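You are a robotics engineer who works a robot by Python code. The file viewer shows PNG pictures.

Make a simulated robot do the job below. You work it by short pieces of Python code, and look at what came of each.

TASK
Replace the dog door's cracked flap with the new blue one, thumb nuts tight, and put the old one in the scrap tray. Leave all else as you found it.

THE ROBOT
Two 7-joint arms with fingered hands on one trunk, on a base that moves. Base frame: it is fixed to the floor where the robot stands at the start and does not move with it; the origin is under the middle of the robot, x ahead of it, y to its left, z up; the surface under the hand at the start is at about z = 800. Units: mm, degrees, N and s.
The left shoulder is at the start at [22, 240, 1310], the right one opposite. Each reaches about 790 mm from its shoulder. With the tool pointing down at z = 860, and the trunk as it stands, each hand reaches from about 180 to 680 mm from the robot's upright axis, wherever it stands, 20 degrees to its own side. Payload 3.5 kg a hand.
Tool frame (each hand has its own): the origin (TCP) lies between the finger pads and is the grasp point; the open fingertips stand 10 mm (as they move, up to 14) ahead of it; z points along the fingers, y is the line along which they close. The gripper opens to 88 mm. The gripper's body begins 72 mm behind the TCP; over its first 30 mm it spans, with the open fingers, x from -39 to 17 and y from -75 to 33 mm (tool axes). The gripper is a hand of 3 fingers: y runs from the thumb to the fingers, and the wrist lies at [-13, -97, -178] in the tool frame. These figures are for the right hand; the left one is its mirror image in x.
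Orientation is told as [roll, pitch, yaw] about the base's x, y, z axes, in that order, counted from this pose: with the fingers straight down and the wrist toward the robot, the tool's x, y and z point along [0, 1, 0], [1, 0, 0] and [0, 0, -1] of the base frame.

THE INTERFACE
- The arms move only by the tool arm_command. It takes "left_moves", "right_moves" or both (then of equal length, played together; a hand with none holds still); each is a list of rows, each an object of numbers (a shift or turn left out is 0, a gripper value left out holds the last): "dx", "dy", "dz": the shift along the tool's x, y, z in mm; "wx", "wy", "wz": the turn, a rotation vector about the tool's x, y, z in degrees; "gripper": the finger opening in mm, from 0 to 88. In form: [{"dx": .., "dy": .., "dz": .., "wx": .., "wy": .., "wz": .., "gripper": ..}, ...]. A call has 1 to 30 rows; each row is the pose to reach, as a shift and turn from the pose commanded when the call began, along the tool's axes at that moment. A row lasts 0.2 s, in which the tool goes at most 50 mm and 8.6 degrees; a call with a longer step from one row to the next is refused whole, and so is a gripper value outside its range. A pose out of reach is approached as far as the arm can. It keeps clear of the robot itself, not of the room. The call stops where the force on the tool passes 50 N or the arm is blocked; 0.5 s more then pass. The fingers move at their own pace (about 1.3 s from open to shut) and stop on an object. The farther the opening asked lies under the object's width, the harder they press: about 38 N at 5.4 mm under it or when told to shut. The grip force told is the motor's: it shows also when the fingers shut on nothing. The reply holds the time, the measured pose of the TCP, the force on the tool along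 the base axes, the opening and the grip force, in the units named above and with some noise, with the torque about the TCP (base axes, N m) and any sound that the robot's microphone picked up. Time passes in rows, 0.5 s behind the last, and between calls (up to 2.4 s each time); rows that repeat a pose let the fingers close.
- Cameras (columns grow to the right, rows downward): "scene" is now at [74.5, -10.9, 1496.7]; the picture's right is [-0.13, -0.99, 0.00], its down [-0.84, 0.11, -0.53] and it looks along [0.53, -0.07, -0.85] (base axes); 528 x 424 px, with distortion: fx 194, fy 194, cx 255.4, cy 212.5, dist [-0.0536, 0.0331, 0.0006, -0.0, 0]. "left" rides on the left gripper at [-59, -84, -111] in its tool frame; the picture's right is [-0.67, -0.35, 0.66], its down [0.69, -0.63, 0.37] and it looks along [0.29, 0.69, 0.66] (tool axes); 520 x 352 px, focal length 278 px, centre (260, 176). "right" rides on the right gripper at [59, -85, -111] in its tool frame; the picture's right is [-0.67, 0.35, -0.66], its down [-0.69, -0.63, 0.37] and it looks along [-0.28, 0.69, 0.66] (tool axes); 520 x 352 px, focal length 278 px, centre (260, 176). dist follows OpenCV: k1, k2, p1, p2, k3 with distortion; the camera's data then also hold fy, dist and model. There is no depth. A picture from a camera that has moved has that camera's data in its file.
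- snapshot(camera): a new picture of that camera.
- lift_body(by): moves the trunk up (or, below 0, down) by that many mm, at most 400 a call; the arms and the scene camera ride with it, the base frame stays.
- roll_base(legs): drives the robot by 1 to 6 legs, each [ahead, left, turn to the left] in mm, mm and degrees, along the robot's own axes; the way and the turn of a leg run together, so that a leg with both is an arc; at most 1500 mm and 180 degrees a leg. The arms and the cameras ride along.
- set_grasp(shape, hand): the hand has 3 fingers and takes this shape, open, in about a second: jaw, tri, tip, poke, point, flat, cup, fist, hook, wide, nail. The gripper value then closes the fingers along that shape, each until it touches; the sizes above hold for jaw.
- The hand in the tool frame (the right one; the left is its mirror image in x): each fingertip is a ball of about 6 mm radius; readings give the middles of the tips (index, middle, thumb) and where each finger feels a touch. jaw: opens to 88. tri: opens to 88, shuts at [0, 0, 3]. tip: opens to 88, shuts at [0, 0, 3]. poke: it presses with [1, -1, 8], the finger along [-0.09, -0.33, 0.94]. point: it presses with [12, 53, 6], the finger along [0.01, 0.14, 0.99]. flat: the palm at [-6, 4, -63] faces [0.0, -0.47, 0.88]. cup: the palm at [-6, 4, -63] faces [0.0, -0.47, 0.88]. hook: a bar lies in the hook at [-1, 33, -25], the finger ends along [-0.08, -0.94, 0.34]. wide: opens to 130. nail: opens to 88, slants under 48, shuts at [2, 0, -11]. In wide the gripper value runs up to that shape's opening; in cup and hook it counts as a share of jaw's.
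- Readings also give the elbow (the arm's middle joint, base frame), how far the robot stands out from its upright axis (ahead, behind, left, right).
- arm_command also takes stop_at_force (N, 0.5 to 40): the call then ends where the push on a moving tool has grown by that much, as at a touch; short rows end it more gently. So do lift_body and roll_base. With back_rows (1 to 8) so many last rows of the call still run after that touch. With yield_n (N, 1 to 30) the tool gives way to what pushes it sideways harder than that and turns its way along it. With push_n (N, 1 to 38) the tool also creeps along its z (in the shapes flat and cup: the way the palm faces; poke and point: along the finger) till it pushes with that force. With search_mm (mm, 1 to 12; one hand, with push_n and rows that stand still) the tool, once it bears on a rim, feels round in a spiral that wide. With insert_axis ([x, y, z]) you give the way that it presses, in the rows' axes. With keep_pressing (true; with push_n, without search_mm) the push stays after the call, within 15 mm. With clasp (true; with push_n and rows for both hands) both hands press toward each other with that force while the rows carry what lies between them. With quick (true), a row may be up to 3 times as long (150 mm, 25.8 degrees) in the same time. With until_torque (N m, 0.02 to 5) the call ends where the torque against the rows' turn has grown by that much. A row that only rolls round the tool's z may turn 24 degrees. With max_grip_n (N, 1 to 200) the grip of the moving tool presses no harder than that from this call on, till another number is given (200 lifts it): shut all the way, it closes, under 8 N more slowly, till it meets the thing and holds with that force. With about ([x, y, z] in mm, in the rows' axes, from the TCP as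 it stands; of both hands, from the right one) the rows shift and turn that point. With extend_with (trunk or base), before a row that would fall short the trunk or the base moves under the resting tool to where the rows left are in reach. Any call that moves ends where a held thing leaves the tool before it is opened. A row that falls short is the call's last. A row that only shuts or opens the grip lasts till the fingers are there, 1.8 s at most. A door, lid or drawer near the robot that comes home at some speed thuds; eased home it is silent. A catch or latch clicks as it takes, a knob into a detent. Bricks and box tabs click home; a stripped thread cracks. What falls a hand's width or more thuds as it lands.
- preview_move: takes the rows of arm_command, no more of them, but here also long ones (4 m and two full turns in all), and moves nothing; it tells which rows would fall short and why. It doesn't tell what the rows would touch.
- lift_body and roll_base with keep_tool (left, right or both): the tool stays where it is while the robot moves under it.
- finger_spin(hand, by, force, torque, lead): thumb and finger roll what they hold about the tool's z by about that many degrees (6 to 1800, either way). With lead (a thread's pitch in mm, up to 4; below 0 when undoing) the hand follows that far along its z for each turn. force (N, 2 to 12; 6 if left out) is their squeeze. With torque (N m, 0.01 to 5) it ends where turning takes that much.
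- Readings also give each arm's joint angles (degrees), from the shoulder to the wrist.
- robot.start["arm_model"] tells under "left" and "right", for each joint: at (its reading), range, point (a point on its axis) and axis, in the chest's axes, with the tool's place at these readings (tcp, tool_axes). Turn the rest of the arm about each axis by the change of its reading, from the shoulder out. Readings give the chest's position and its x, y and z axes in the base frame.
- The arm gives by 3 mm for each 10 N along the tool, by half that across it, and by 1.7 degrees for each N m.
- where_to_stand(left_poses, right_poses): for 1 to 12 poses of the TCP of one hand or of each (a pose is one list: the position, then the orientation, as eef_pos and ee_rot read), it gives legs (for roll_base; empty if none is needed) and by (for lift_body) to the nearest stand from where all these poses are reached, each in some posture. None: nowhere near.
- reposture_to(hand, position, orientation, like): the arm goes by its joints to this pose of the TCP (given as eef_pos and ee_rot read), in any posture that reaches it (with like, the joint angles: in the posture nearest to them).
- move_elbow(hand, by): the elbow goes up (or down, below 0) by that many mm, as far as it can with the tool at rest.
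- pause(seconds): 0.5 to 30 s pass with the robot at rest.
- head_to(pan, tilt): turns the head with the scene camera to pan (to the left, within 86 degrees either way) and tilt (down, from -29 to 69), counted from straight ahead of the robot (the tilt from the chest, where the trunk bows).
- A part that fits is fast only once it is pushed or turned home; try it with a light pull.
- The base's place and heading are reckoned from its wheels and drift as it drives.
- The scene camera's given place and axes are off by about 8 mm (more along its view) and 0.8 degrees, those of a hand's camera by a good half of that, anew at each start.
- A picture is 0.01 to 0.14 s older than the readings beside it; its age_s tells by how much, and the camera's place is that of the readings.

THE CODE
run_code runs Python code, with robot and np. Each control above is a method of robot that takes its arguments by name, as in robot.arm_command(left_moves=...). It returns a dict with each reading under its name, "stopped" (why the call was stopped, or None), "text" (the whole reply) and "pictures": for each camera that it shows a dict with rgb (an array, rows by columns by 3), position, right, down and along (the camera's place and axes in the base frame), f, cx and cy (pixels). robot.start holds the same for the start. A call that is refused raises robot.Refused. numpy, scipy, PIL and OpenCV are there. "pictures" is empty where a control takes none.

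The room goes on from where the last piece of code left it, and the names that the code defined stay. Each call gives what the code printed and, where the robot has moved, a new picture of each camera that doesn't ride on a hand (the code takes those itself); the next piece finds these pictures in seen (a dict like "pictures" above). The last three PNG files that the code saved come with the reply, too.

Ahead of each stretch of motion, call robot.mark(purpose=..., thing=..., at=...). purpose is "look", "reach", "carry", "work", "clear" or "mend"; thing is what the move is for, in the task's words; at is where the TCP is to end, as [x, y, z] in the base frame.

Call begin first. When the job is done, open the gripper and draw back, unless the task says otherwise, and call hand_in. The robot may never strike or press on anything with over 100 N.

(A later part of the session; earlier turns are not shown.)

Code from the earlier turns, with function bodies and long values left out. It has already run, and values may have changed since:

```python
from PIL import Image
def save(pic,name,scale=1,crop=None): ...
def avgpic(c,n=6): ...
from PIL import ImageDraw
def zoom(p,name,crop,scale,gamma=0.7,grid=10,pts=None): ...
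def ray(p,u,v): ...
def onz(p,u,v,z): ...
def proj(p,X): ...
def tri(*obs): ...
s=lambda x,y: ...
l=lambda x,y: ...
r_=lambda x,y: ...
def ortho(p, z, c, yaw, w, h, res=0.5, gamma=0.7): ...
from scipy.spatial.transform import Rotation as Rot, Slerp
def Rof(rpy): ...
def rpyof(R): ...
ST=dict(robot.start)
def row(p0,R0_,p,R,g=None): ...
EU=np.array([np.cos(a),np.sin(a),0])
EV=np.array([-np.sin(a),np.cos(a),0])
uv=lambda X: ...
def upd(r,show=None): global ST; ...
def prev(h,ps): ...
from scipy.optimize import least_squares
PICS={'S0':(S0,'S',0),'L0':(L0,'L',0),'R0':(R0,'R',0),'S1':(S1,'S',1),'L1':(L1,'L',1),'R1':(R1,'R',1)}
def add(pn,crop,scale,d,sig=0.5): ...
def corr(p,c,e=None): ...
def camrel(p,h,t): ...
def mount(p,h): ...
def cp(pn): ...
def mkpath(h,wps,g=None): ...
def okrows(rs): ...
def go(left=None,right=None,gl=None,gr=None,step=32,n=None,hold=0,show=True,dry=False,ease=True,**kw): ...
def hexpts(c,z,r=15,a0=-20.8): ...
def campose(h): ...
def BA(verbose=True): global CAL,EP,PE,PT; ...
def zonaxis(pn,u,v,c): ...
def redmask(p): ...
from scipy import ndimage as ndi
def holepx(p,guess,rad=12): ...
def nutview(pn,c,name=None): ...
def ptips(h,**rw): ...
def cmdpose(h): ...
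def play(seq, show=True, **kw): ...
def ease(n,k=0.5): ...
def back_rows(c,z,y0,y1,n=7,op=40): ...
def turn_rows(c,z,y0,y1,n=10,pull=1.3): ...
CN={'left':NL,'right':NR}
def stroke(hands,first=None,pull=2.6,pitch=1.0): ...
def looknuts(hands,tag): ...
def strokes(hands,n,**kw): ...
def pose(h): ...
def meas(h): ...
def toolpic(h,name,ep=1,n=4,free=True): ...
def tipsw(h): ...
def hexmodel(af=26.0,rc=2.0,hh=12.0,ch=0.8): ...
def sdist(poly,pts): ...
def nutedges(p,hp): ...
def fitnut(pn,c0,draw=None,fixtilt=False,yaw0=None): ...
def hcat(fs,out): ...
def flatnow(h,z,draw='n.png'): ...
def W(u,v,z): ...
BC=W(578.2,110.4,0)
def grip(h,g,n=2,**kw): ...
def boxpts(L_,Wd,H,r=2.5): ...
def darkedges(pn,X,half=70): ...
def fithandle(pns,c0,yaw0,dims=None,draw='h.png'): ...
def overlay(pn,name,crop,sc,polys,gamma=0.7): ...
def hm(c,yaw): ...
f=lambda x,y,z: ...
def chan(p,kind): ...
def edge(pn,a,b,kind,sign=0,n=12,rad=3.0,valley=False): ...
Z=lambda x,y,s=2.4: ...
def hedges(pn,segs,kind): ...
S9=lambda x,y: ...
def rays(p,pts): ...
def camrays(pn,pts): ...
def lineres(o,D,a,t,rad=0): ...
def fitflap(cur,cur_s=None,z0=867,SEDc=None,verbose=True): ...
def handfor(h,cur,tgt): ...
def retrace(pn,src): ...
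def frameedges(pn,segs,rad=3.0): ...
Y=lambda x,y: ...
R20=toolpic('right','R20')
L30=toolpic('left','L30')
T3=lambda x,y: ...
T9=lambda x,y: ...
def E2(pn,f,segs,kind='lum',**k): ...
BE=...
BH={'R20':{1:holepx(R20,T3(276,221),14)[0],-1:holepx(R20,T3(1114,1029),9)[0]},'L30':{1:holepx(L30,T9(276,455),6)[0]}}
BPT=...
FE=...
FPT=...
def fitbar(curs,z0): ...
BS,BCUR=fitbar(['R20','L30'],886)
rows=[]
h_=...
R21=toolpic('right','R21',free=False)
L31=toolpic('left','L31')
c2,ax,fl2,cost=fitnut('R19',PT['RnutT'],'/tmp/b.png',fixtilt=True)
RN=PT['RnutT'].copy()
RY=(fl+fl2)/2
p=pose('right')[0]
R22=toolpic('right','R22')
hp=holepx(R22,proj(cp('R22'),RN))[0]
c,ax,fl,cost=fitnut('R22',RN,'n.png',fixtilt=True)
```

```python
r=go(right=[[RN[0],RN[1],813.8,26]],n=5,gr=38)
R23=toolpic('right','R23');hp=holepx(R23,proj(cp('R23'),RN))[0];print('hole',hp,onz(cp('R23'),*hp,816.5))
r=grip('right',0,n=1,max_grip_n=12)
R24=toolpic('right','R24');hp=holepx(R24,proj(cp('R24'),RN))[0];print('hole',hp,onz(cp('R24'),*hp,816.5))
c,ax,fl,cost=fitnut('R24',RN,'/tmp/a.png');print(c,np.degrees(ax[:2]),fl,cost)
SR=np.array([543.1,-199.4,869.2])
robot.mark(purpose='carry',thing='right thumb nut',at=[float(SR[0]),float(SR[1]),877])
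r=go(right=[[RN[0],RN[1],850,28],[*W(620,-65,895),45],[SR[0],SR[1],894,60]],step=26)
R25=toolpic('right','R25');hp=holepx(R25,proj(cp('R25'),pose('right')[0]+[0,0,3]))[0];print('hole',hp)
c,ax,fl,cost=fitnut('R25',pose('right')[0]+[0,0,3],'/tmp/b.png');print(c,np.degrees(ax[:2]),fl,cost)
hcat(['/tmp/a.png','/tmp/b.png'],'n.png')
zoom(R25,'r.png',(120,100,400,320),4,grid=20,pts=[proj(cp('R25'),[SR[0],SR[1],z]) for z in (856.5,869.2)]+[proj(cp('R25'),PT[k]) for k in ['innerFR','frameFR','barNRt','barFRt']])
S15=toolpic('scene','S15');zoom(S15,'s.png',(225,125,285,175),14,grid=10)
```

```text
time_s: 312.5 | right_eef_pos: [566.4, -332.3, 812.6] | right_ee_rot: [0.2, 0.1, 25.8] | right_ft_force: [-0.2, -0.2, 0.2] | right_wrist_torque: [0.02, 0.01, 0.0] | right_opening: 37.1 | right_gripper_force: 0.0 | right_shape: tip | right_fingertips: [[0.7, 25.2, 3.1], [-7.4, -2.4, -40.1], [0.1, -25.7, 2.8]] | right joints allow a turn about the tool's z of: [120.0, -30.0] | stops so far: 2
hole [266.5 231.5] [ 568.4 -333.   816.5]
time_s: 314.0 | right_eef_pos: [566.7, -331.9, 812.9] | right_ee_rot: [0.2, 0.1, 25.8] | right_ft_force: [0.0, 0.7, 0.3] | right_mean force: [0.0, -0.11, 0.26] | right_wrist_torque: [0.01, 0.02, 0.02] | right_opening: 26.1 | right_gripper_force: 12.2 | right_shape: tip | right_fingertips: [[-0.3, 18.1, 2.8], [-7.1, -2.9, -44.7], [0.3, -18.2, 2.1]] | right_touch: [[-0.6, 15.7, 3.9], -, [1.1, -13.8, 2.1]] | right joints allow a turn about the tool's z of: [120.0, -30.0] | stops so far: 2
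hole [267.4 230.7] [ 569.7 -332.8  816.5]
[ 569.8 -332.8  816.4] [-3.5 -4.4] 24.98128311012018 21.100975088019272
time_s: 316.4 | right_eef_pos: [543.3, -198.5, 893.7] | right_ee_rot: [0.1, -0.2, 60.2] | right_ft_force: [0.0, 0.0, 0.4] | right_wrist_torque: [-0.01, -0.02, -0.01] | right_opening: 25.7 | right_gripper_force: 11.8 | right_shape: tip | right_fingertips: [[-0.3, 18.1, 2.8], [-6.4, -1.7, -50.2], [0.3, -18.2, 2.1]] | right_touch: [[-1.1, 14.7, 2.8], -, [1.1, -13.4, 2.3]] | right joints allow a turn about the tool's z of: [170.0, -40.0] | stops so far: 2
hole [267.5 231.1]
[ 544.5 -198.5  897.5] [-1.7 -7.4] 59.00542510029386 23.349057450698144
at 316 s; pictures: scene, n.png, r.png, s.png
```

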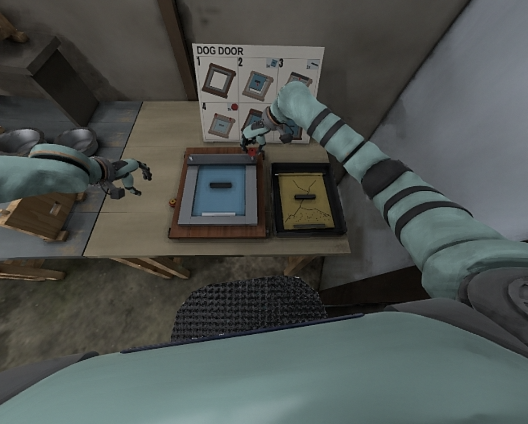

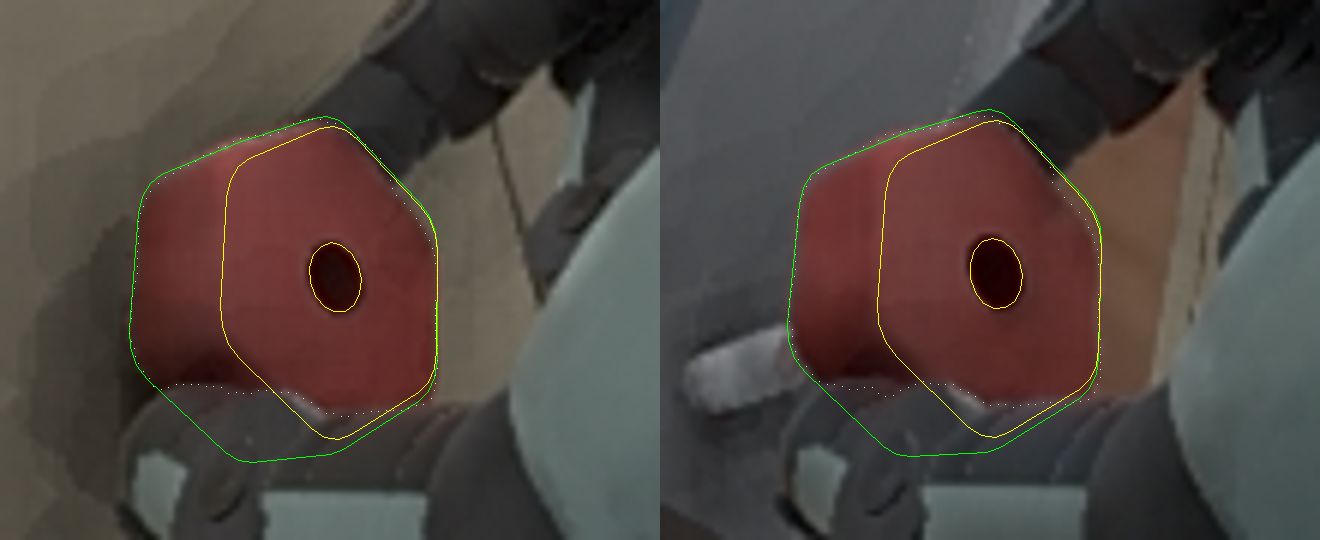

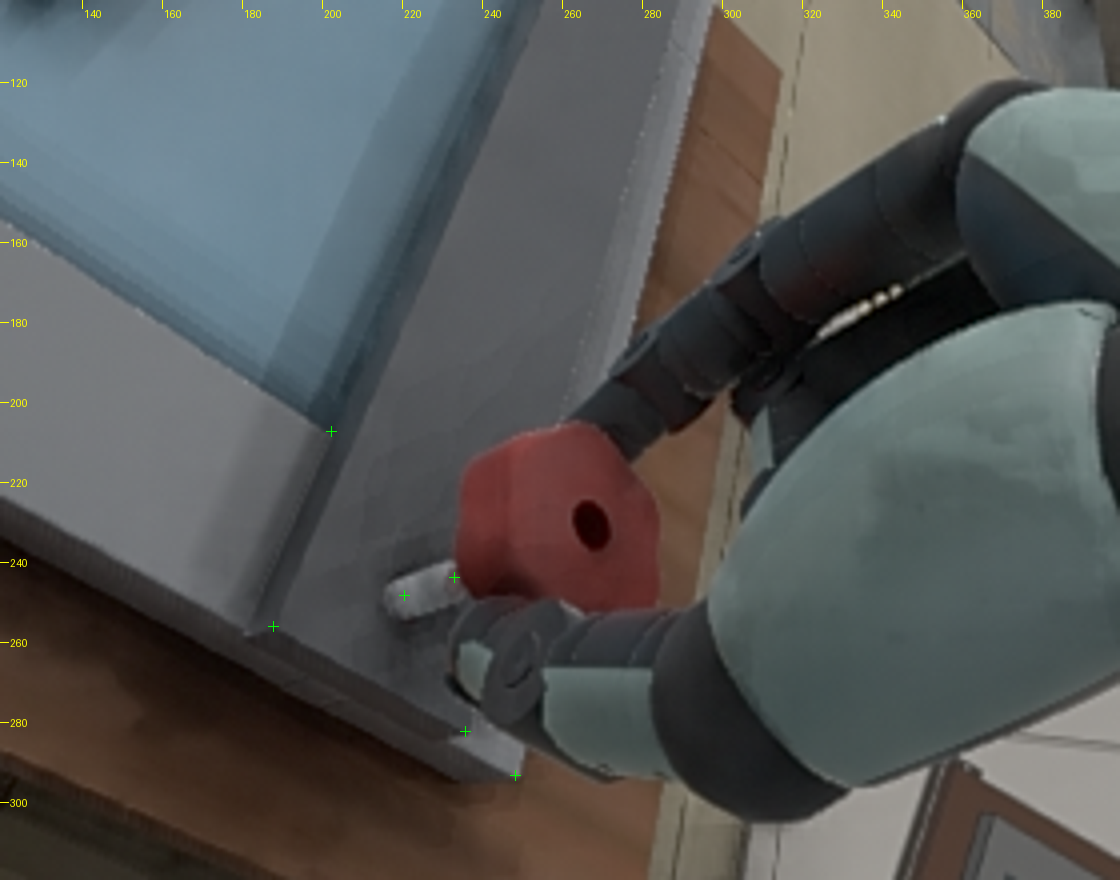

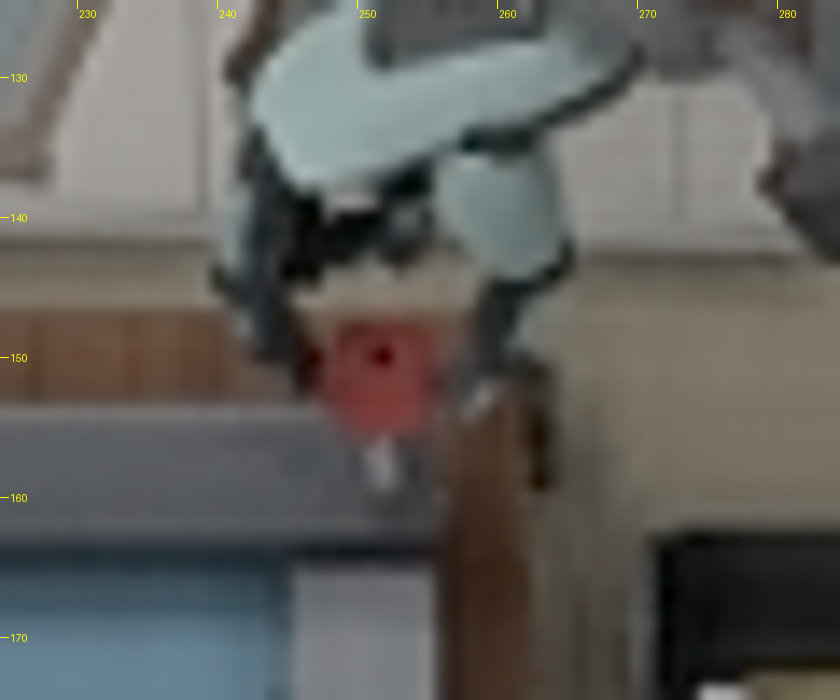

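```python
cx=SR[:2]-1.3*EU[:2]-0.5*EV[:2]
rows=[([cx[0],cx[1],z],[0,0,60],None) for z in [890,886,884,882.5,881,879.5,878,876.5,875,873.5,872]]
r=play({'right':rows},stop_at_force=3)
print(pose('right')[0])
R26=toolpic('right','R26',free=False);hp=holepx(R26,proj(cp('R26'),pose('right')[0]+[0,0,3]))[0];print('hole',hp,zonaxis('R26',*hp,SR))
c,ax,fl,cost=fitnut('R26',pose('right')[0]+[0,0,3],'n.png');print(c,np.degrees(ax[:2]),fl,cost)
zoom(R26,'r.png',(120,100,400,320),4,grid=20,pts=[proj(cp('R26'),[SR[0],SR[1],z]) for z in (874,879.3)]+[proj(cp('R26'),PT[k]) for k in ['innerFR','frameFR','barNRt','barFRt']])
```

```text
STOPPED: stopped in row 11 (right hand): the force on the tool changed by as much as was asked; the commanded pose now lies on the row's line, as far along as the tool got
time_s: 319.6 | right_eef_pos: [542.1, -199.7, 873.4] | right_ee_rot: [0.0, -0.2, 60.1] | right_ft_force: [2.0, -1.5, 2.2] | right_wrist_torque: [0.02, 0.04, -0.01] | right_opening: 25.6 | right_gripper_force: 11.7 | right_shape: tip | right_fingertips: [[-0.3, 18.1, 2.8], [-6.4, -1.7, -50.2], [0.3, -18.2, 2.1]] | right_touch: [[0.1, 15.0, 3.2], -, [0.0, -14.2, 2.2]] | right joints allow a turn about the tool's z of: [160.0, -40.0] | stops so far: 2 | stopped in row 11 (right hand): the force on the tool changed by as much as was asked; the commanded pose now lies on the row's line, as far along as the tool got
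[ 541.9 -199.2  873.4]
hole [268.7 232.2] (array([ 543.2, -199.6,  877.6]), np.float64(0.26630111245910365))
[ 541.3 -200.4  879.6] [-0.2 -2.3] 53.591805854717975 26.86519953659531
at 320 s; pictures: scene, n.png, r.png
```

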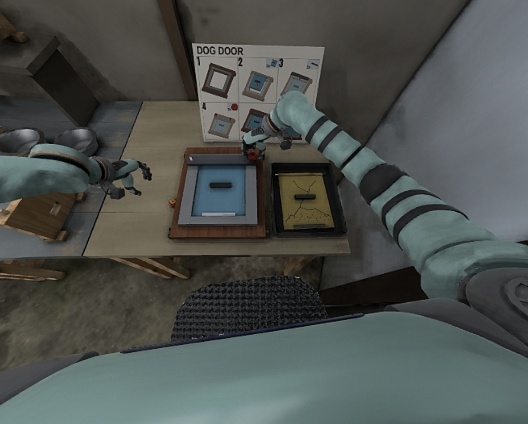

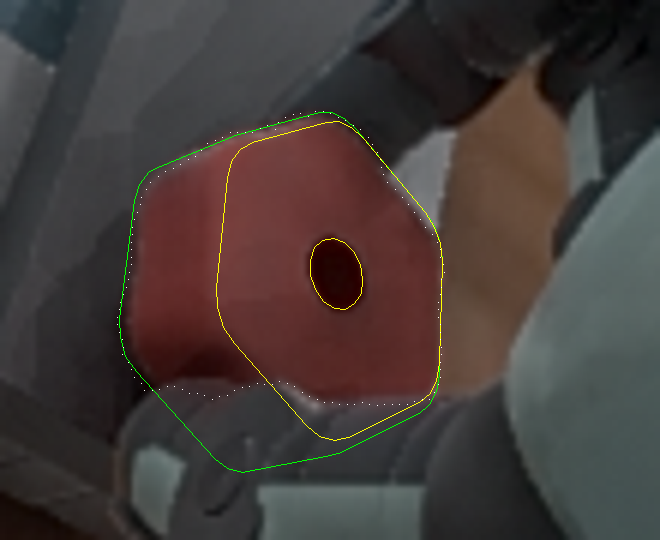

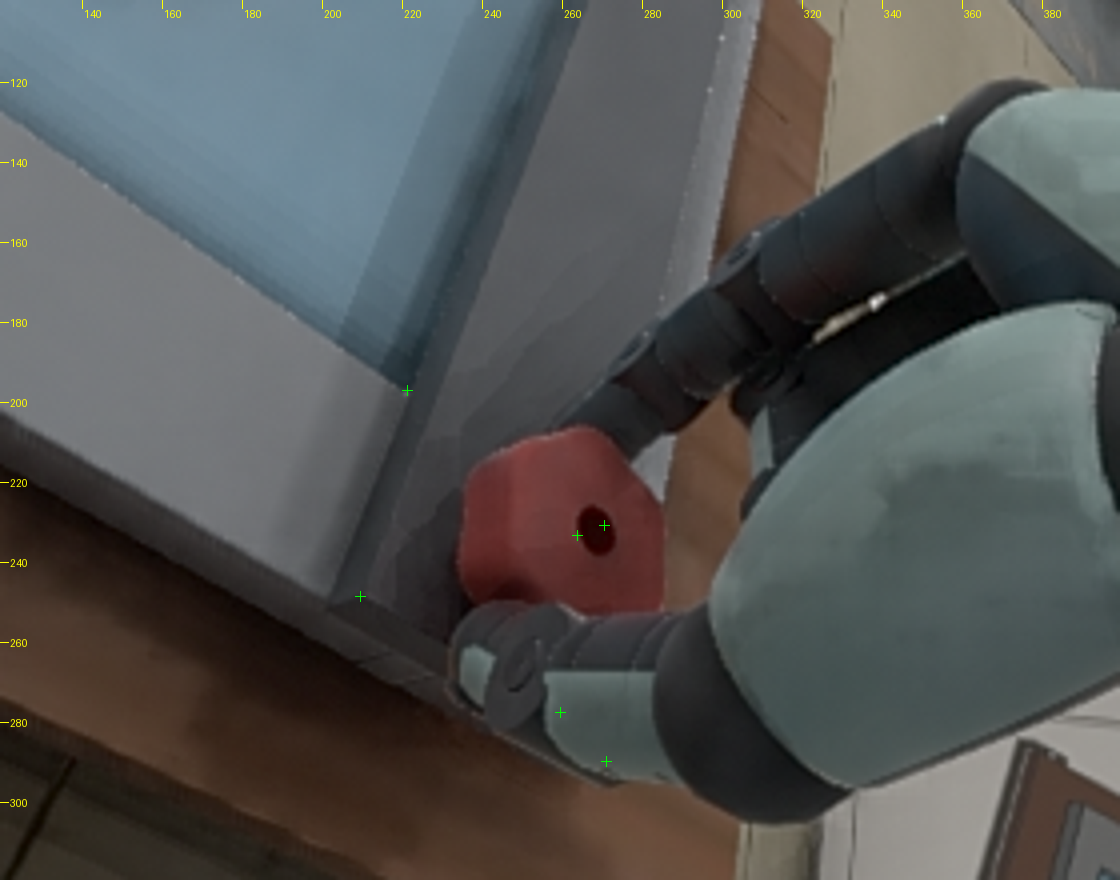

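```python
robot.mark(purpose='work',thing='right thumb nut',at=[float(SR[0]),float(SR[1]),871])
p0=pose('right')[0];off=(p0-SR)*[1,1,0]*0.7
def onaxis(c,off,dy,z): 
    q=np.array(c)+Rot.from_euler('z',dy,degrees=True).apply(off);q[2]=z;return q
rows=[(onaxis(SR,off,-114*t,p0[2]-0.9*t),[0,0,60-114*t],None) for t in ease(17,0.15)]
r=play({'right':rows},until_torque=0.2)
if not r['stopped']:
    r=upd(robot.arm_command(right_moves=[{'dz':-3.5}]*3),'right')
print(uv(np.array(ST['right_elbow'])))
CN['right']=SR;fl=flatnow('right',877)
```

```text
time_s: 323.4 | right_eef_pos: [541.8, -199.1, 873.1] | right_ee_rot: [0.0, 0.1, -53.8] | right_ft_force: [2.9, -2.0, -1.5] | right_wrist_torque: [-0.07, -0.02, 0.04] | right_opening: 24.7 | right_gripper_force: 12.5 | right_shape: tip | right_fingertips: [[0.4, 17.7, 3.0], [-6.4, -1.7, -50.2], [0.3, -18.2, 2.1]] | right_touch: [[-0.7, 14.8, 3.1], -, [1.1, -14.2, 2.4]] | right joints allow a turn about the tool's z of: [50.0, -150.0] | stops so far: 2
time_s: 324.0 | right_eef_pos: [542.5, -198.3, 872.8] | right_ee_rot: [-0.1, 0.1, -53.7] | right_ft_force: [1.0, -0.2, -6.1] | right_mean force: [0.42, -0.08, -4.44] | right_wrist_torque: [0.0, 0.02, 0.05] | right_opening: 24.7 | right_gripper_force: 11.4 | right_shape: tip | right_fingertips: [[0.4, 17.7, 3.0], [-6.4, -1.7, -50.2], [0.3, -18.2, 2.1]] | right_touch: [[-0.3, 15.7, 3.2], -, [2.3, -13.8, 2.0]] | right joints allow a turn about the tool's z of: [50.0, -150.0] | stops so far: 2
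[ 309.2 -166.5  985.5]
   flat 9.5 top [ 543.8 -199.3  876.6] tilt [-7.   2.6] cost 28
at 324 s; pictures: scene, n.png
```

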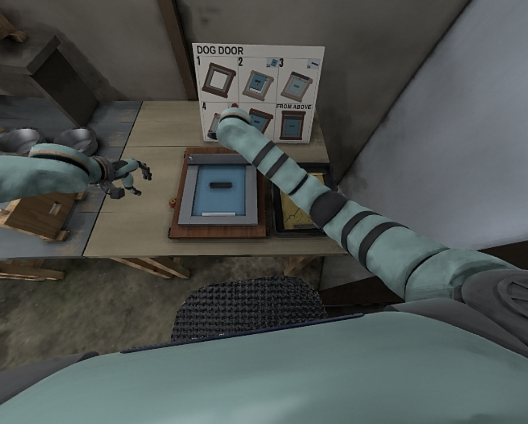

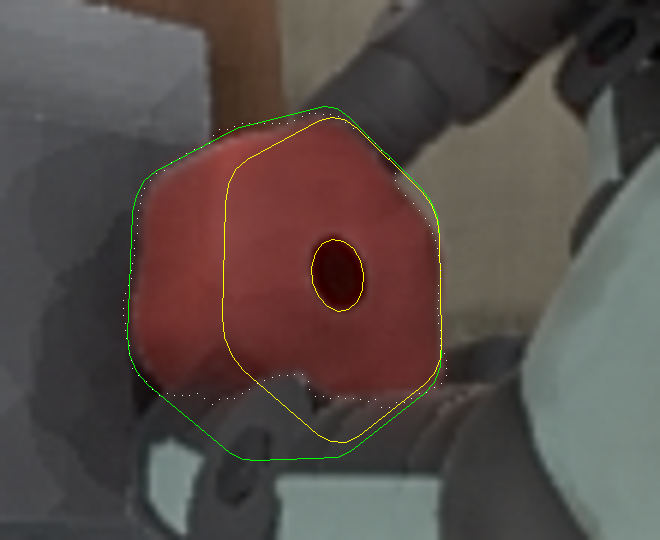

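```python
def regrip(h,c,z,y1,gn=20,op=40,n=7):
    p0,R0_=cmdpose(h);y0=rpyof(R0_)[2]
    rows=[{'gripper':float(op)}]
    P_=[c[0],c[1],z]
    first=y0+np.sign(y1-y0)*min(6,abs(y1-y0))
    rows.append(row(p0,R0_,P_,Rof([0,0,first]),op))
    if abs(y1-first)>0.5:
        n=max(1,int(np.ceil(abs(y1-first)/19)))
        rows+=[row(p0,R0_,P_,Rof([0,0,first+(y1-first)*t]),op) for t in ease(n,0.3)]
    rows.append(dict(rows[-1],gripper=0.0))
    return upd(robot.arm_command(**{h+'_moves':rows},max_grip_n=gn))
def turncw(h,deg,tq,dz=0.4,per=8.0,hold=2):
    n=int(np.ceil(deg/per));rows=[{'wz':deg*(i+1)/n,'dz':dz*(i+1)/n} for i in range(n)];rows+=[rows[-1]]*hold
    r=upd(robot.arm_command(**{h+'_moves':rows},until_torque=tq))
    print(h,'t',r['time_s'],'pos',r[h+'_eef_pos'],r[h+'_ee_rot'],'F',r.get(h+'_mean force',r[h+'_ft_force']),'T',r[h+'_wrist_torque'],'op',r[h+'_opening'],r[h+'_gripper_force'],'elbow',uv(np.array(r[h+'_elbow'])),[ln for ln in r['text'].split('\n') if any(w in ln for w in ('sound','heard','click','crack','leant','short','reach'))])
    return r
zt=876.6;TOT={'right':114}
def tighten(h,c,zt,fl,ymax,N,tq=0.2):
    for i in range(N):
        y1=ymax-((ymax-fl)%60)
        if ymax-y1>48: y1=ymax
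        r=regrip(h,c,zt-3,y1)
        if r['stopped']: break
        r=turncw(h,120,tq);zt-=0.42
        TOT[h]+=y1-r[h+'_ee_rot'][2]
        fl=flatnow(h,zt)
        if r['stopped']: break
    return zt,fl,r
zt,fl,r=tighten('right',SR,zt,7,70,4)
```

```text
right t 333.8 pos [544.3, -199.3, 873.3] [0.1, 0.0, -53.3] F [2.58, -2.25, 0.08] T [-0.01, -0.03, 0.01] op 21.9 20.9 elbow [ 316.2 -173.8  988.7] []
   flat 10.0 top [ 544.  -199.3  877.3] tilt [-6.9  3.5] cost 29
right t 342.6 pos [541.7, -200.4, 872.2] [0.2, -0.4, -50.3] F [0.61, -2.34, 0.28] T [0.01, -0.01, 0.01] op 21.1 19.6 elbow [ 324.3 -192.5  996.8] []
   flat 9.4 top [ 543.1 -199.3  876.8] tilt [-8.8  3. ] cost 27
right t 350.5 pos [542.3, -199.9, 872.3] [-0.4, 0.0, -50.9] F [2.79, -1.28, 0.61] T [0.0, -0.02, -0.03] op 22.2 20.2 elbow [ 330.8 -193.6 1005. ] []
   flat 47.3 top [ 543.8 -199.3  876.1] tilt [-4.8  0.9] cost 29
right t 357.9 pos [544.3, -199.1, 872.6] [0.0, -0.4, -72.9] F [3.42, 0.18, 1.33] T [-0.05, 0.0, 0.06] op 19.7 20.2 elbow [ 333.7 -153.1 1016.7] []
   flat 53.5 top [ 543.1 -199.4  876.4] tilt [-2.1  4.1] cost 33
at 358 s; pictures: scene, n.png
```

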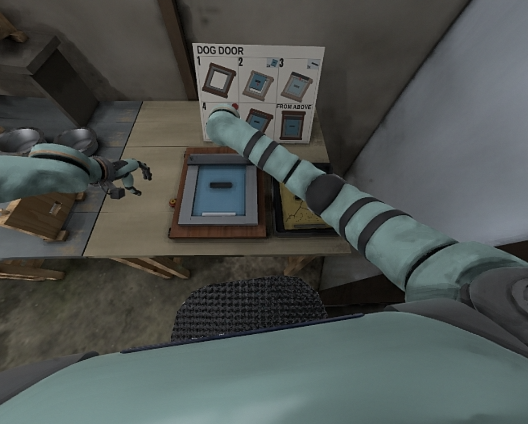

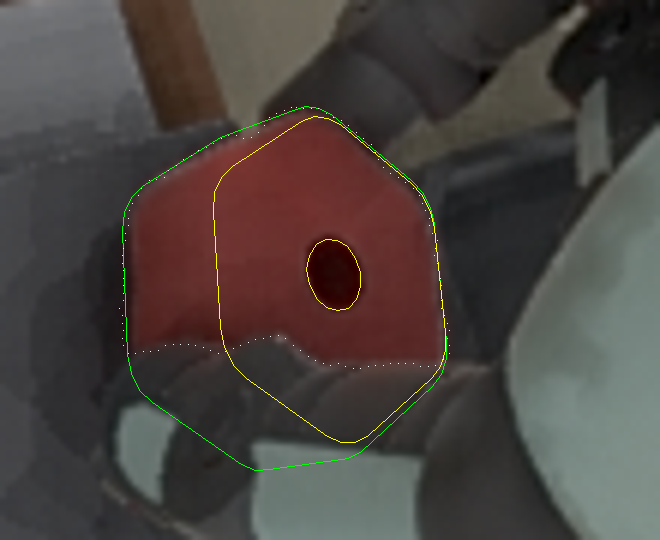

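```python
zt,fl,r=tighten('right',SR+[0.3,-0.3,0],875.8,fl,70,5);print(TOT)
zoom(PICS['Rx'][0],'r.png',(120,100,400,320),4,grid=20)
```

```text
right t 366.1 pos [543.8, -200.4, 872.1] [0.3, -0.2, -66.4] F [5.59, 1.12, 0.18] T [0.02, -0.03, 0.02] op 21.1 19.9 elbow [ 340.4 -173.8 1026.2] []
   flat 57.5 top [ 543.2 -199.4  875.3] tilt [-4.3  5.8] cost 33
right t 374.8 pos [542.4, -200.3, 871.8] [-0.4, -0.1, -62.2] F [1.57, -0.89, 0.2] T [-0.02, -0.03, 0.04] op 21.7 19.7 elbow [ 352.5 -188.7 1035.7] []
   flat 59.7 top [ 544.6 -199.6  874.7] tilt [-3.8  6.1] cost 29
right t 382.7 pos [543.7, -198.6, 870.4] [-0.4, 0.0, -60.2] F [-1.08, -0.01, -0.45] T [-0.03, 0.0, 0.03] op 23.4 20.1 elbow [ 354.1 -195.8 1046.1] []
   flat 2.8 top [ 544.2 -199.5  874.9] tilt [-4.7  4.7] cost 28
right t 390.8 pos [544.2, -198.3, 870.0] [0.1, -0.3, -57.3] F [2.96, 1.62, 0.89] T [0.0, -0.02, 0.03] op 21.6 19.7 elbow [ 362.1 -207.5 1059.2] []
   flat 7.2 top [ 543.1 -199.3  874.7] tilt [-5.7  3.5] cost 31
right t 399.7 pos [544.0, -200.0, 870.6] [-0.1, -0.3, -52.8] F [2.5, -0.59, -0.27] T [-0.03, 0.02, 0.03] op 19.8 19.8 elbow [ 371.2 -218.5 1069.5] []
   flat 7.6 top [ 542.8 -199.3  873.8] tilt [-7.8  3.8] cost 30
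{'right': np.float64(1194.8177117629932)}
at 400 s; pictures: scene, n.png, r.png
```

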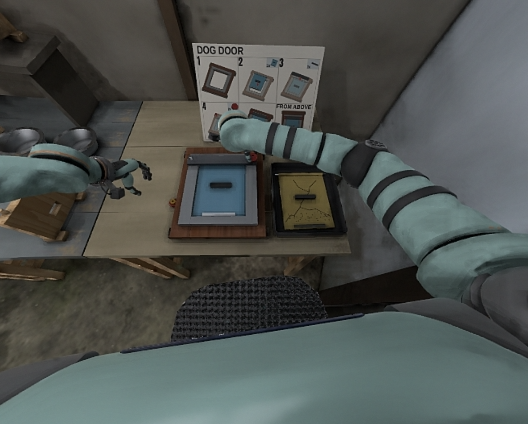

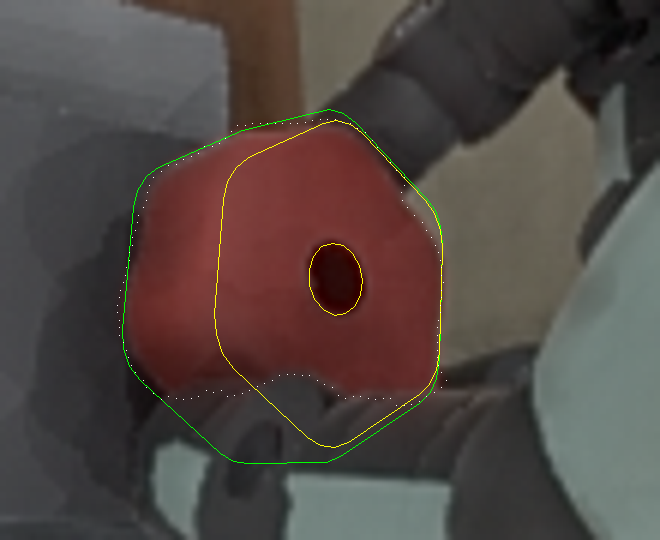

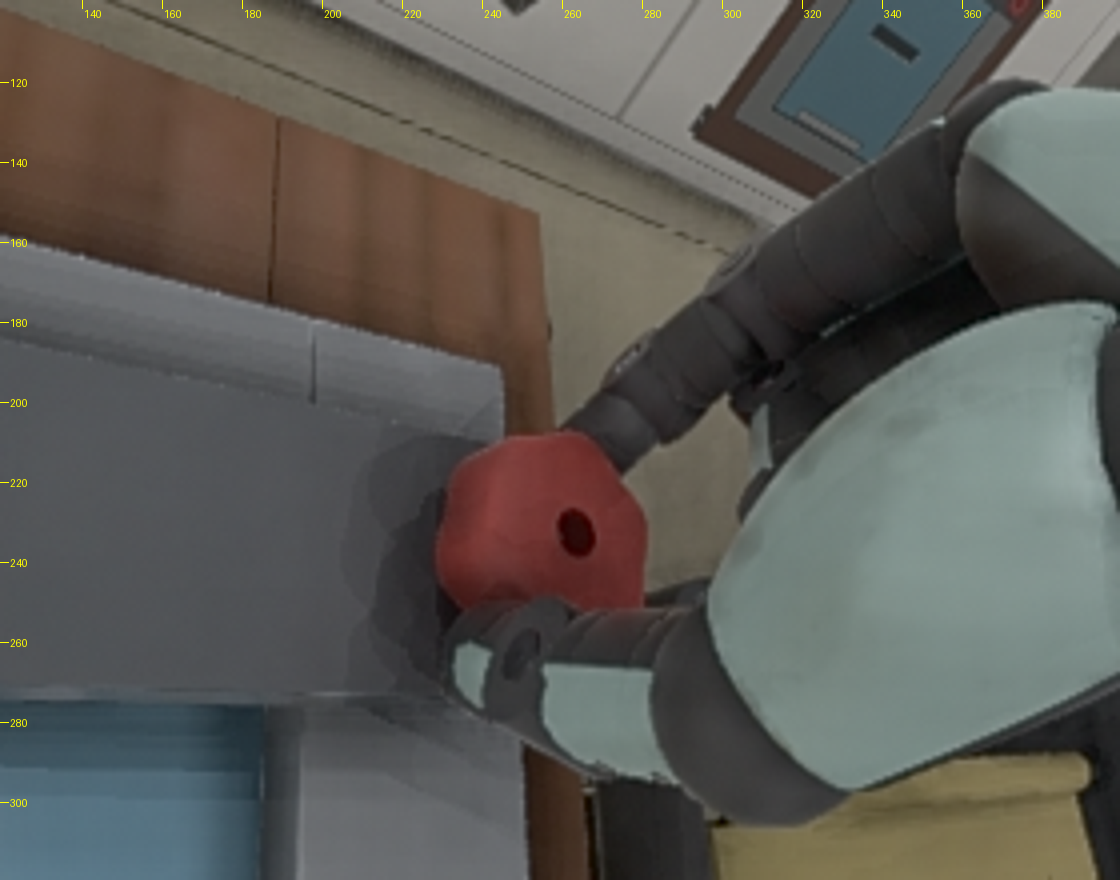

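```python
zt,fl,r=tighten('right',SR+[0.5,-0.3,0],874.0,fl,70,3);print(TOT);print(r['text'])
```

```text
right t 407.8 pos [543.5, -199.5, 870.8] [0.1, -0.1, -52.2] F [-0.81, 0.31, 1.51] T [0.0, 0.03, 0.03] op 21.1 20.0 elbow [ 375.8 -220.7 1087.7] []
   flat 7.6 top [ 543.8 -199.3  874. ] tilt [-7.1  1.4] cost 24
right t 415.7 pos [541.8, -201.4, 870.5] [0.2, -0.4, -52.4] F [-3.69, -1.37, 0.18] T [0.04, 0.0, 0.06] op 21.0 19.8 elbow [ 378.2 -220.7 1100.3] []
   flat 7.3 top [ 544.9 -199.3  872.6] tilt [-6.7  1.7] cost 26
STOPPED: stopped in row 12 (right hand): the torque grew by the amount asked; the commanded pose is now the measured one
right t 423.9 pos [543.8, -200.0, 870.0] [0.2, -0.2, -24.3] F [2.3, 3.8, 0.3] T [0.04, -0.04, 0.2] op 18.2 20.4 elbow [ 381.4 -267.  1118.3] []
   flat 36.4 top [ 543.3 -199.1  874. ] tilt [-5.7 -1.3] cost 24
{'right': np.float64(1526.2564874964078)}
time_s: 423.9
left_eef_pos: [526.0, 144.3, 903.5]
left_ee_rot: [-0.1, 0.1, -35.0]
left_ft_force: [-0.1, -1.2, -0.2]
left_wrist_torque: [0.01, 0.02, 0.0]
left_opening: 40.4
left_gripper_force: 0.1
left_shape: jaw
left_fingertips: [[-5.6, 26.4, 2.8], [8.9, 25.6, 2.5], [0.9, -27.7, 2.3]]
left_joint angles: [71.2, 83.5, -84.5, 119.3, 63.1, -43.8, 63.7]
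left_elbow: [320.0, 437.0, 1206.1]
right_eef_pos: [543.8, -200.0, 870.0]
right_ee_rot: [0.2, -0.2, -24.3]
right_ft_force: [2.3, 3.8, 0.3]
right_wrist_torque: [0.04, -0.04, 0.2]
right_opening: 18.2
right_gripper_force: 20.4
right_shape: tip
right_fingertips: [[-0.2, 16.5, 3.4], [-6.3, -1.4, -49.3], [-0.6, -18.3, 3.0]]
right_touch: [[-0.4, 14.5, 3.6], -, [-0.4, -14.8, 3.0]]
right_joint angles: [78.2, 33.7, -80.4, 86.3, 65.7, -87.2, 115.3]
right_elbow: [261.7, -385.0, 1118.3]
right joints allow a turn about the tool's z of: [60.0, -120.0]
trunk travel left (down, up): [-253.0, 202.0]
robot x, y, heading: [0.4, -0.8, -14.1]
stands out: [615.0, 248.0, 578.0, 372.0]
chest position: [7.8, -1.3, 1176.7]
chest axes: [[0.9638, -0.242, -0.112], [0.2433, 0.9699, -0.0014], [0.109, -0.0259, 0.9937]]
head pan, tilt: [-7.4, 56.9]
stops so far: 2
stopped in row 12 (right hand): the torque grew by the amount asked; the commanded pose is now the measured one
at 424 s; pictures: scene, n.png
```

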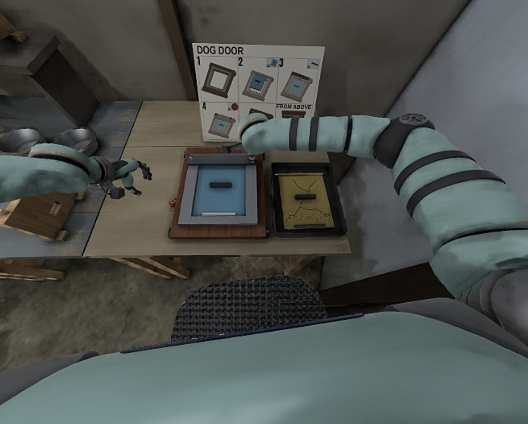

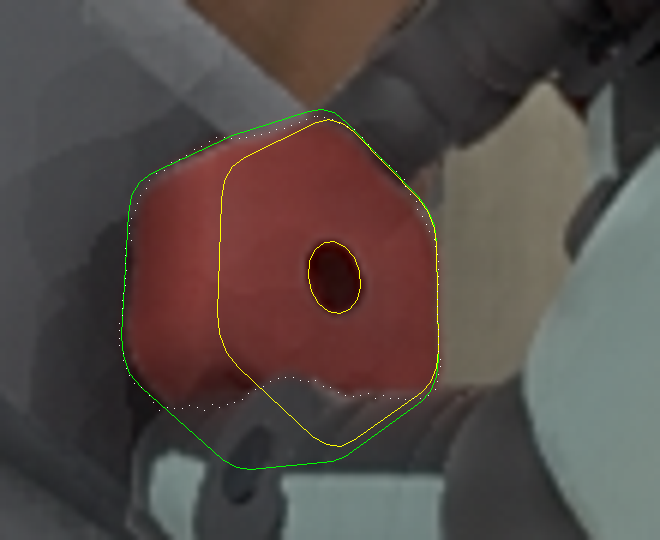

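```python
rows=[{'gripper':0.0}]+[{'wz':3.0*(i+1),'gripper':0.0} for i in range(9)]
rows+=[rows[-1]]*2
r=upd(robot.arm_command(right_moves=rows,until_torque=0.3,max_grip_n=34),'right')
fl=flatnow('right',874)
```

```text
time_s: 426.4 | right_eef_pos: [543.5, -199.6, 870.1] | right_ee_rot: [-0.1, 0.0, -51.1] | right_ft_force: [0.1, 2.7, 0.4] | right_mean force: [0.5, 2.96, 0.28] | right_wrist_torque: [-0.01, -0.04, 0.35] | right_opening: 16.0 | right_gripper_force: 33.9 | right_shape: tip | right_fingertips: [[1.5, 16.9, 4.6], [-6.3, -1.4, -49.3], [-1.9, -17.0, 2.4]] | right_touch: [[-0.1, 13.2, 4.2], -, [-1.3, -14.4, 1.7]] | right joints allow a turn about the tool's z of: [30.0, -150.0] | stops so far: 2
   flat 15.5 top [ 544.1 -199.3  873.8] tilt [-5.3  0.7] cost 24
at 426 s; pictures: scene, n.png
```

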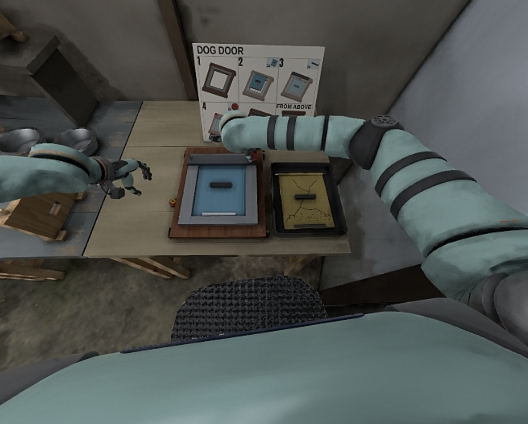

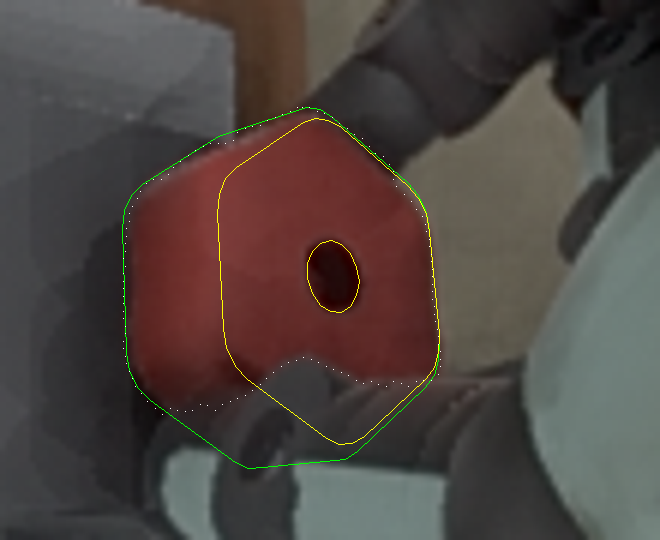

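```python
rows=[{'wz':2.5*(i+1),'gripper':0.0} for i in range(9)]
rows+=[rows[-1]]*2
r=upd(robot.arm_command(right_moves=rows,until_torque=0.15,max_grip_n=38),'right')
fl=flatnow('right',874)
```

```text
STOPPED: stopped in row 11 (right hand): the held thing left the tool; the commanded pose is now the measured one
time_s: 429.4 | right_eef_pos: [548.4, -217.3, 867.2] | right_ee_rot: [0.4, -0.8, -74.9] | right_ft_force: [7.2, -14.8, -5.4] | right_mean force: [9.12, -22.11, -3.41] | right_wrist_torque: [-0.03, 0.0, -0.03] | right_opening: 11.6 | right_gripper_force: 38.5 | right_shape: tip | right_fingertips: [[2.5, -1.1, -0.5], [-6.3, -1.4, -49.3], [11.1, 21.4, -14.4]] | right_touch: [[1.9, -4.2, -1.0], -, -] | right joints allow a turn about the tool's z of: [10.0, -170.0] | stops so far: 2 | stopped in row 11 (right hand): the held thing left the tool; the commanded pose is now the measured one
   flat 51.8 top [ 542.6 -199.2  873.1] tilt [2.2 1.5] cost 21
at 430 s; pictures: scene, n.png
```

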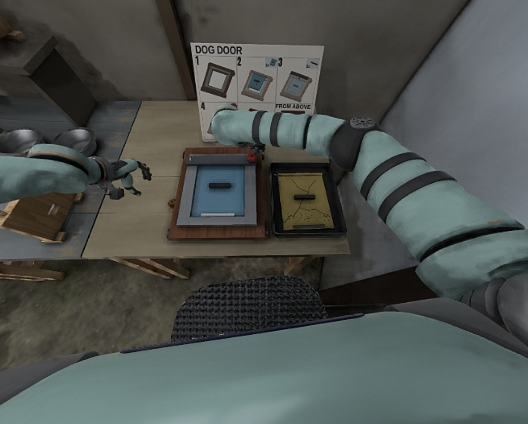

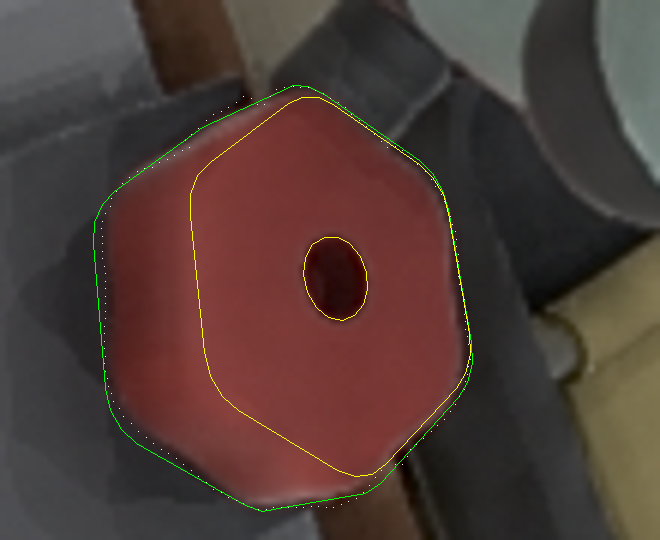

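```python
robot.mark(purpose='clear',thing='right thumb nut',at=[float(x) for x in W(590,-60,930)])
r=upd(robot.arm_command(right_moves=[{'dz':-2,'dy':3,'gripper':20},{'dz':-8,'dy':4,'gripper':20},{'dz':-20,'dy':4,'gripper':30},{'dz':-36,'dy':4,'gripper':44}]),'right')
R27=toolpic('right','R27');zoom(R27,'r.png',(0,0,520,352),2.4,grid=20,pts=[proj(cp('R27'),PT[k]) for k in ['Rnut','innerFR','frameFR','barNRt','barFRt','woodFR']])
c,ax,fl,cost=fitnut('R27',PT['Rnut'],'n.png',fixtilt=True);print(c,fl,cost);print(uv(np.array(ST['right_elbow'])))
```

```text
time_s: 430.9 | right_eef_pos: [547.0, -211.7, 904.5] | right_ee_rot: [0.1, -0.5, -74.3] | right_ft_force: [0.1, -0.2, -1.0] | right_wrist_torque: [0.0, 0.0, 0.01] | right_opening: 41.2 | right_gripper_force: 0.0 | right_shape: tip | right_fingertips: [[0.2, 27.0, 3.6], [-8.1, -3.6, -39.1], [-0.3, -29.3, 2.9]] | right joints allow a turn about the tool's z of: [30.0, -180.0] | stops so far: 2
[ 545.7 -196.4  878.6] 50.45754266897925 28.15554400533046
[ 387.3 -186.6 1130.9]
at 431 s; pictures: scene, r.png, n.png
```

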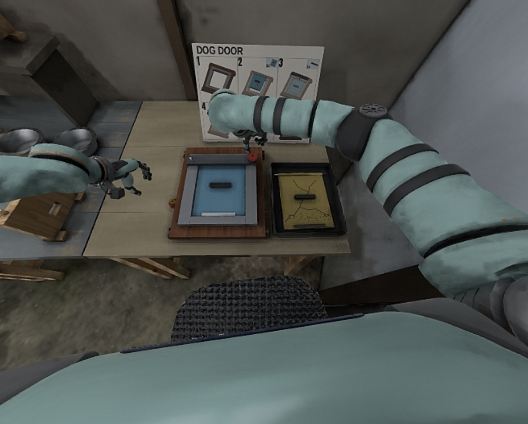

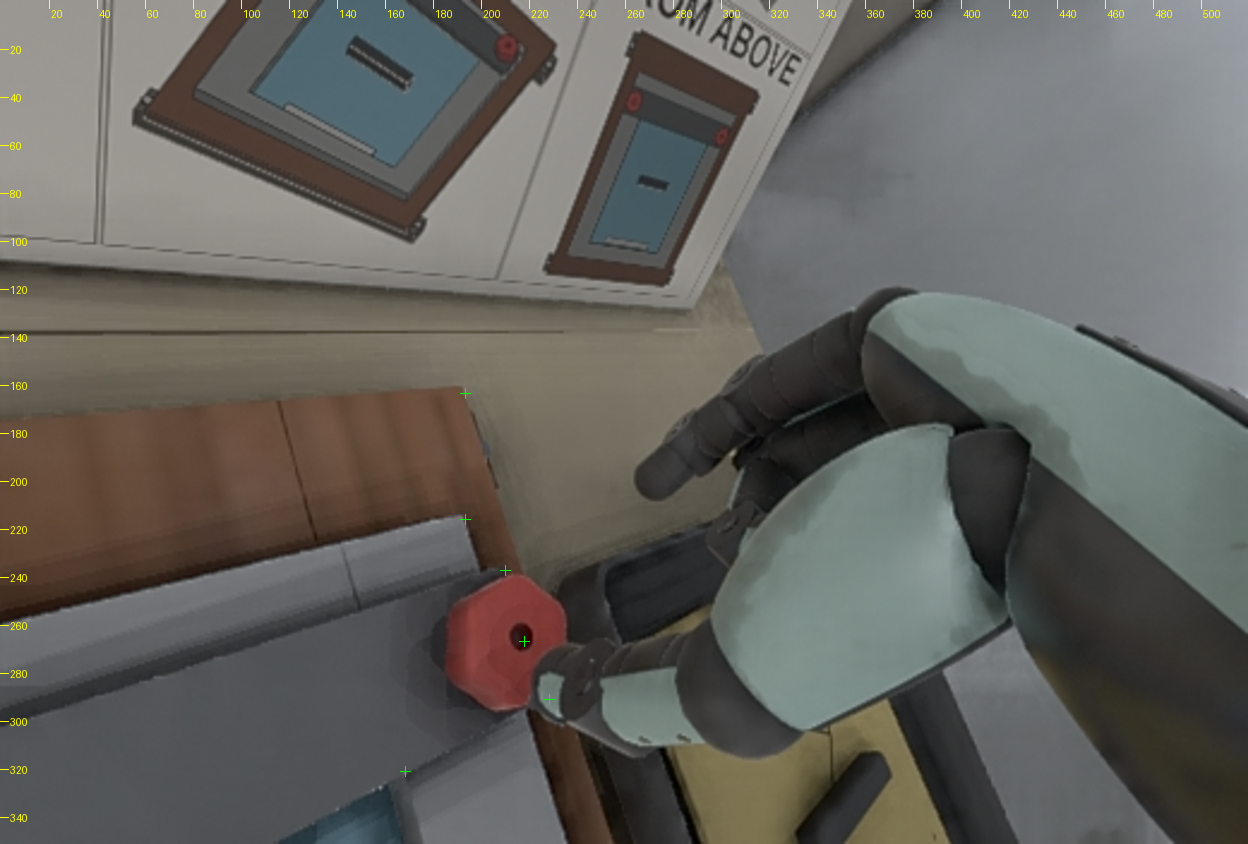

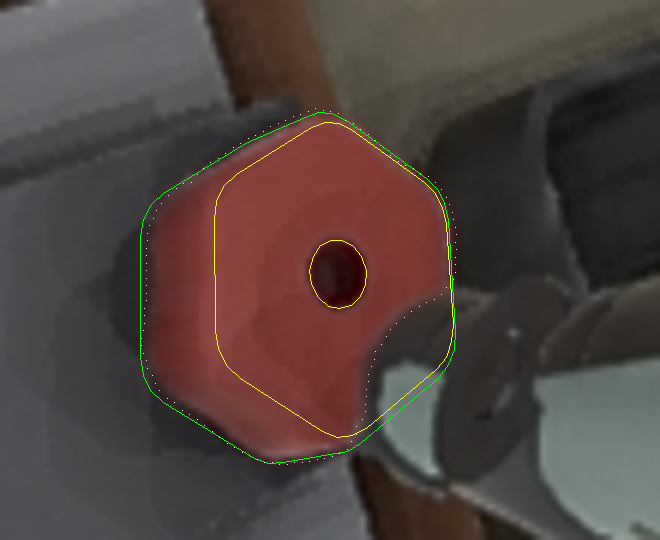

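```python
def brass(pn,g):
    a=np.asarray(PICS[pn][0]['rgb'],float);u,v=np.round(g).astype(int);w=a[v-25:v+26,u-25:u+26]
    m=(w[...,1]>1.5*w[...,2])&(w[...,1]>0.7*w[...,0])&(w[...,1]>50);lab,n=ndi.label(m);m=lab==(np.argmax(np.bincount(lab.ravel())[1:])+1);m=ndi.binary_fill_holes(m)
    cy,cx_=ndi.center_of_mass(m);return np.array([u-25+cx_,v-25+cy]),m.sum()
L32=toolpic('left','L32')
b1=brass('L14',(353,176))[0];b2=brass('L32',(395,197))[0]
print(uv(onz(cp('L14'),*b1,816.5)),uv(onz(cp('L32'),*b2,816.5)))
UN=(onz(cp('L14'),*b1,816.5)+onz(cp('L32'),*b2,816.5))/2
a=nutview('L32',UN-[0,0,6]);b=nutview('L14',UN-[0,0,6]);Image.fromarray(np.hstack([a,b])).save('n.png')
im=Image.fromarray(ortho(cp('S1'),799,W(480,480,0),-20.8,800,640,0.7));d=ImageDraw.Draw(im)
for v_ in range(100,900,100): x=(400-(v_-480))/0.7;d.line([(x,0),(x,12)],fill=(255,255,0));d.text((x,14),str(v_),fill=(255,255,0))
for u_ in range(200,800,100): y=(320-(u_-480))/0.7;d.line([(0,y),(12,y)],fill=(255,255,0));d.text((14,y),str(u_),fill=(255,255,0))
im.save('o.png')
im=Image.fromarray(ortho(cp('S7'),799,W(480,480,0),-20.8,800,640,0.7));im.save('o2.png')
```

```text
[437.4 266.8 816.5] [436.7 265.  816.5]
at 431 s; pictures: scene, n.png, o.png, o2.png
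```

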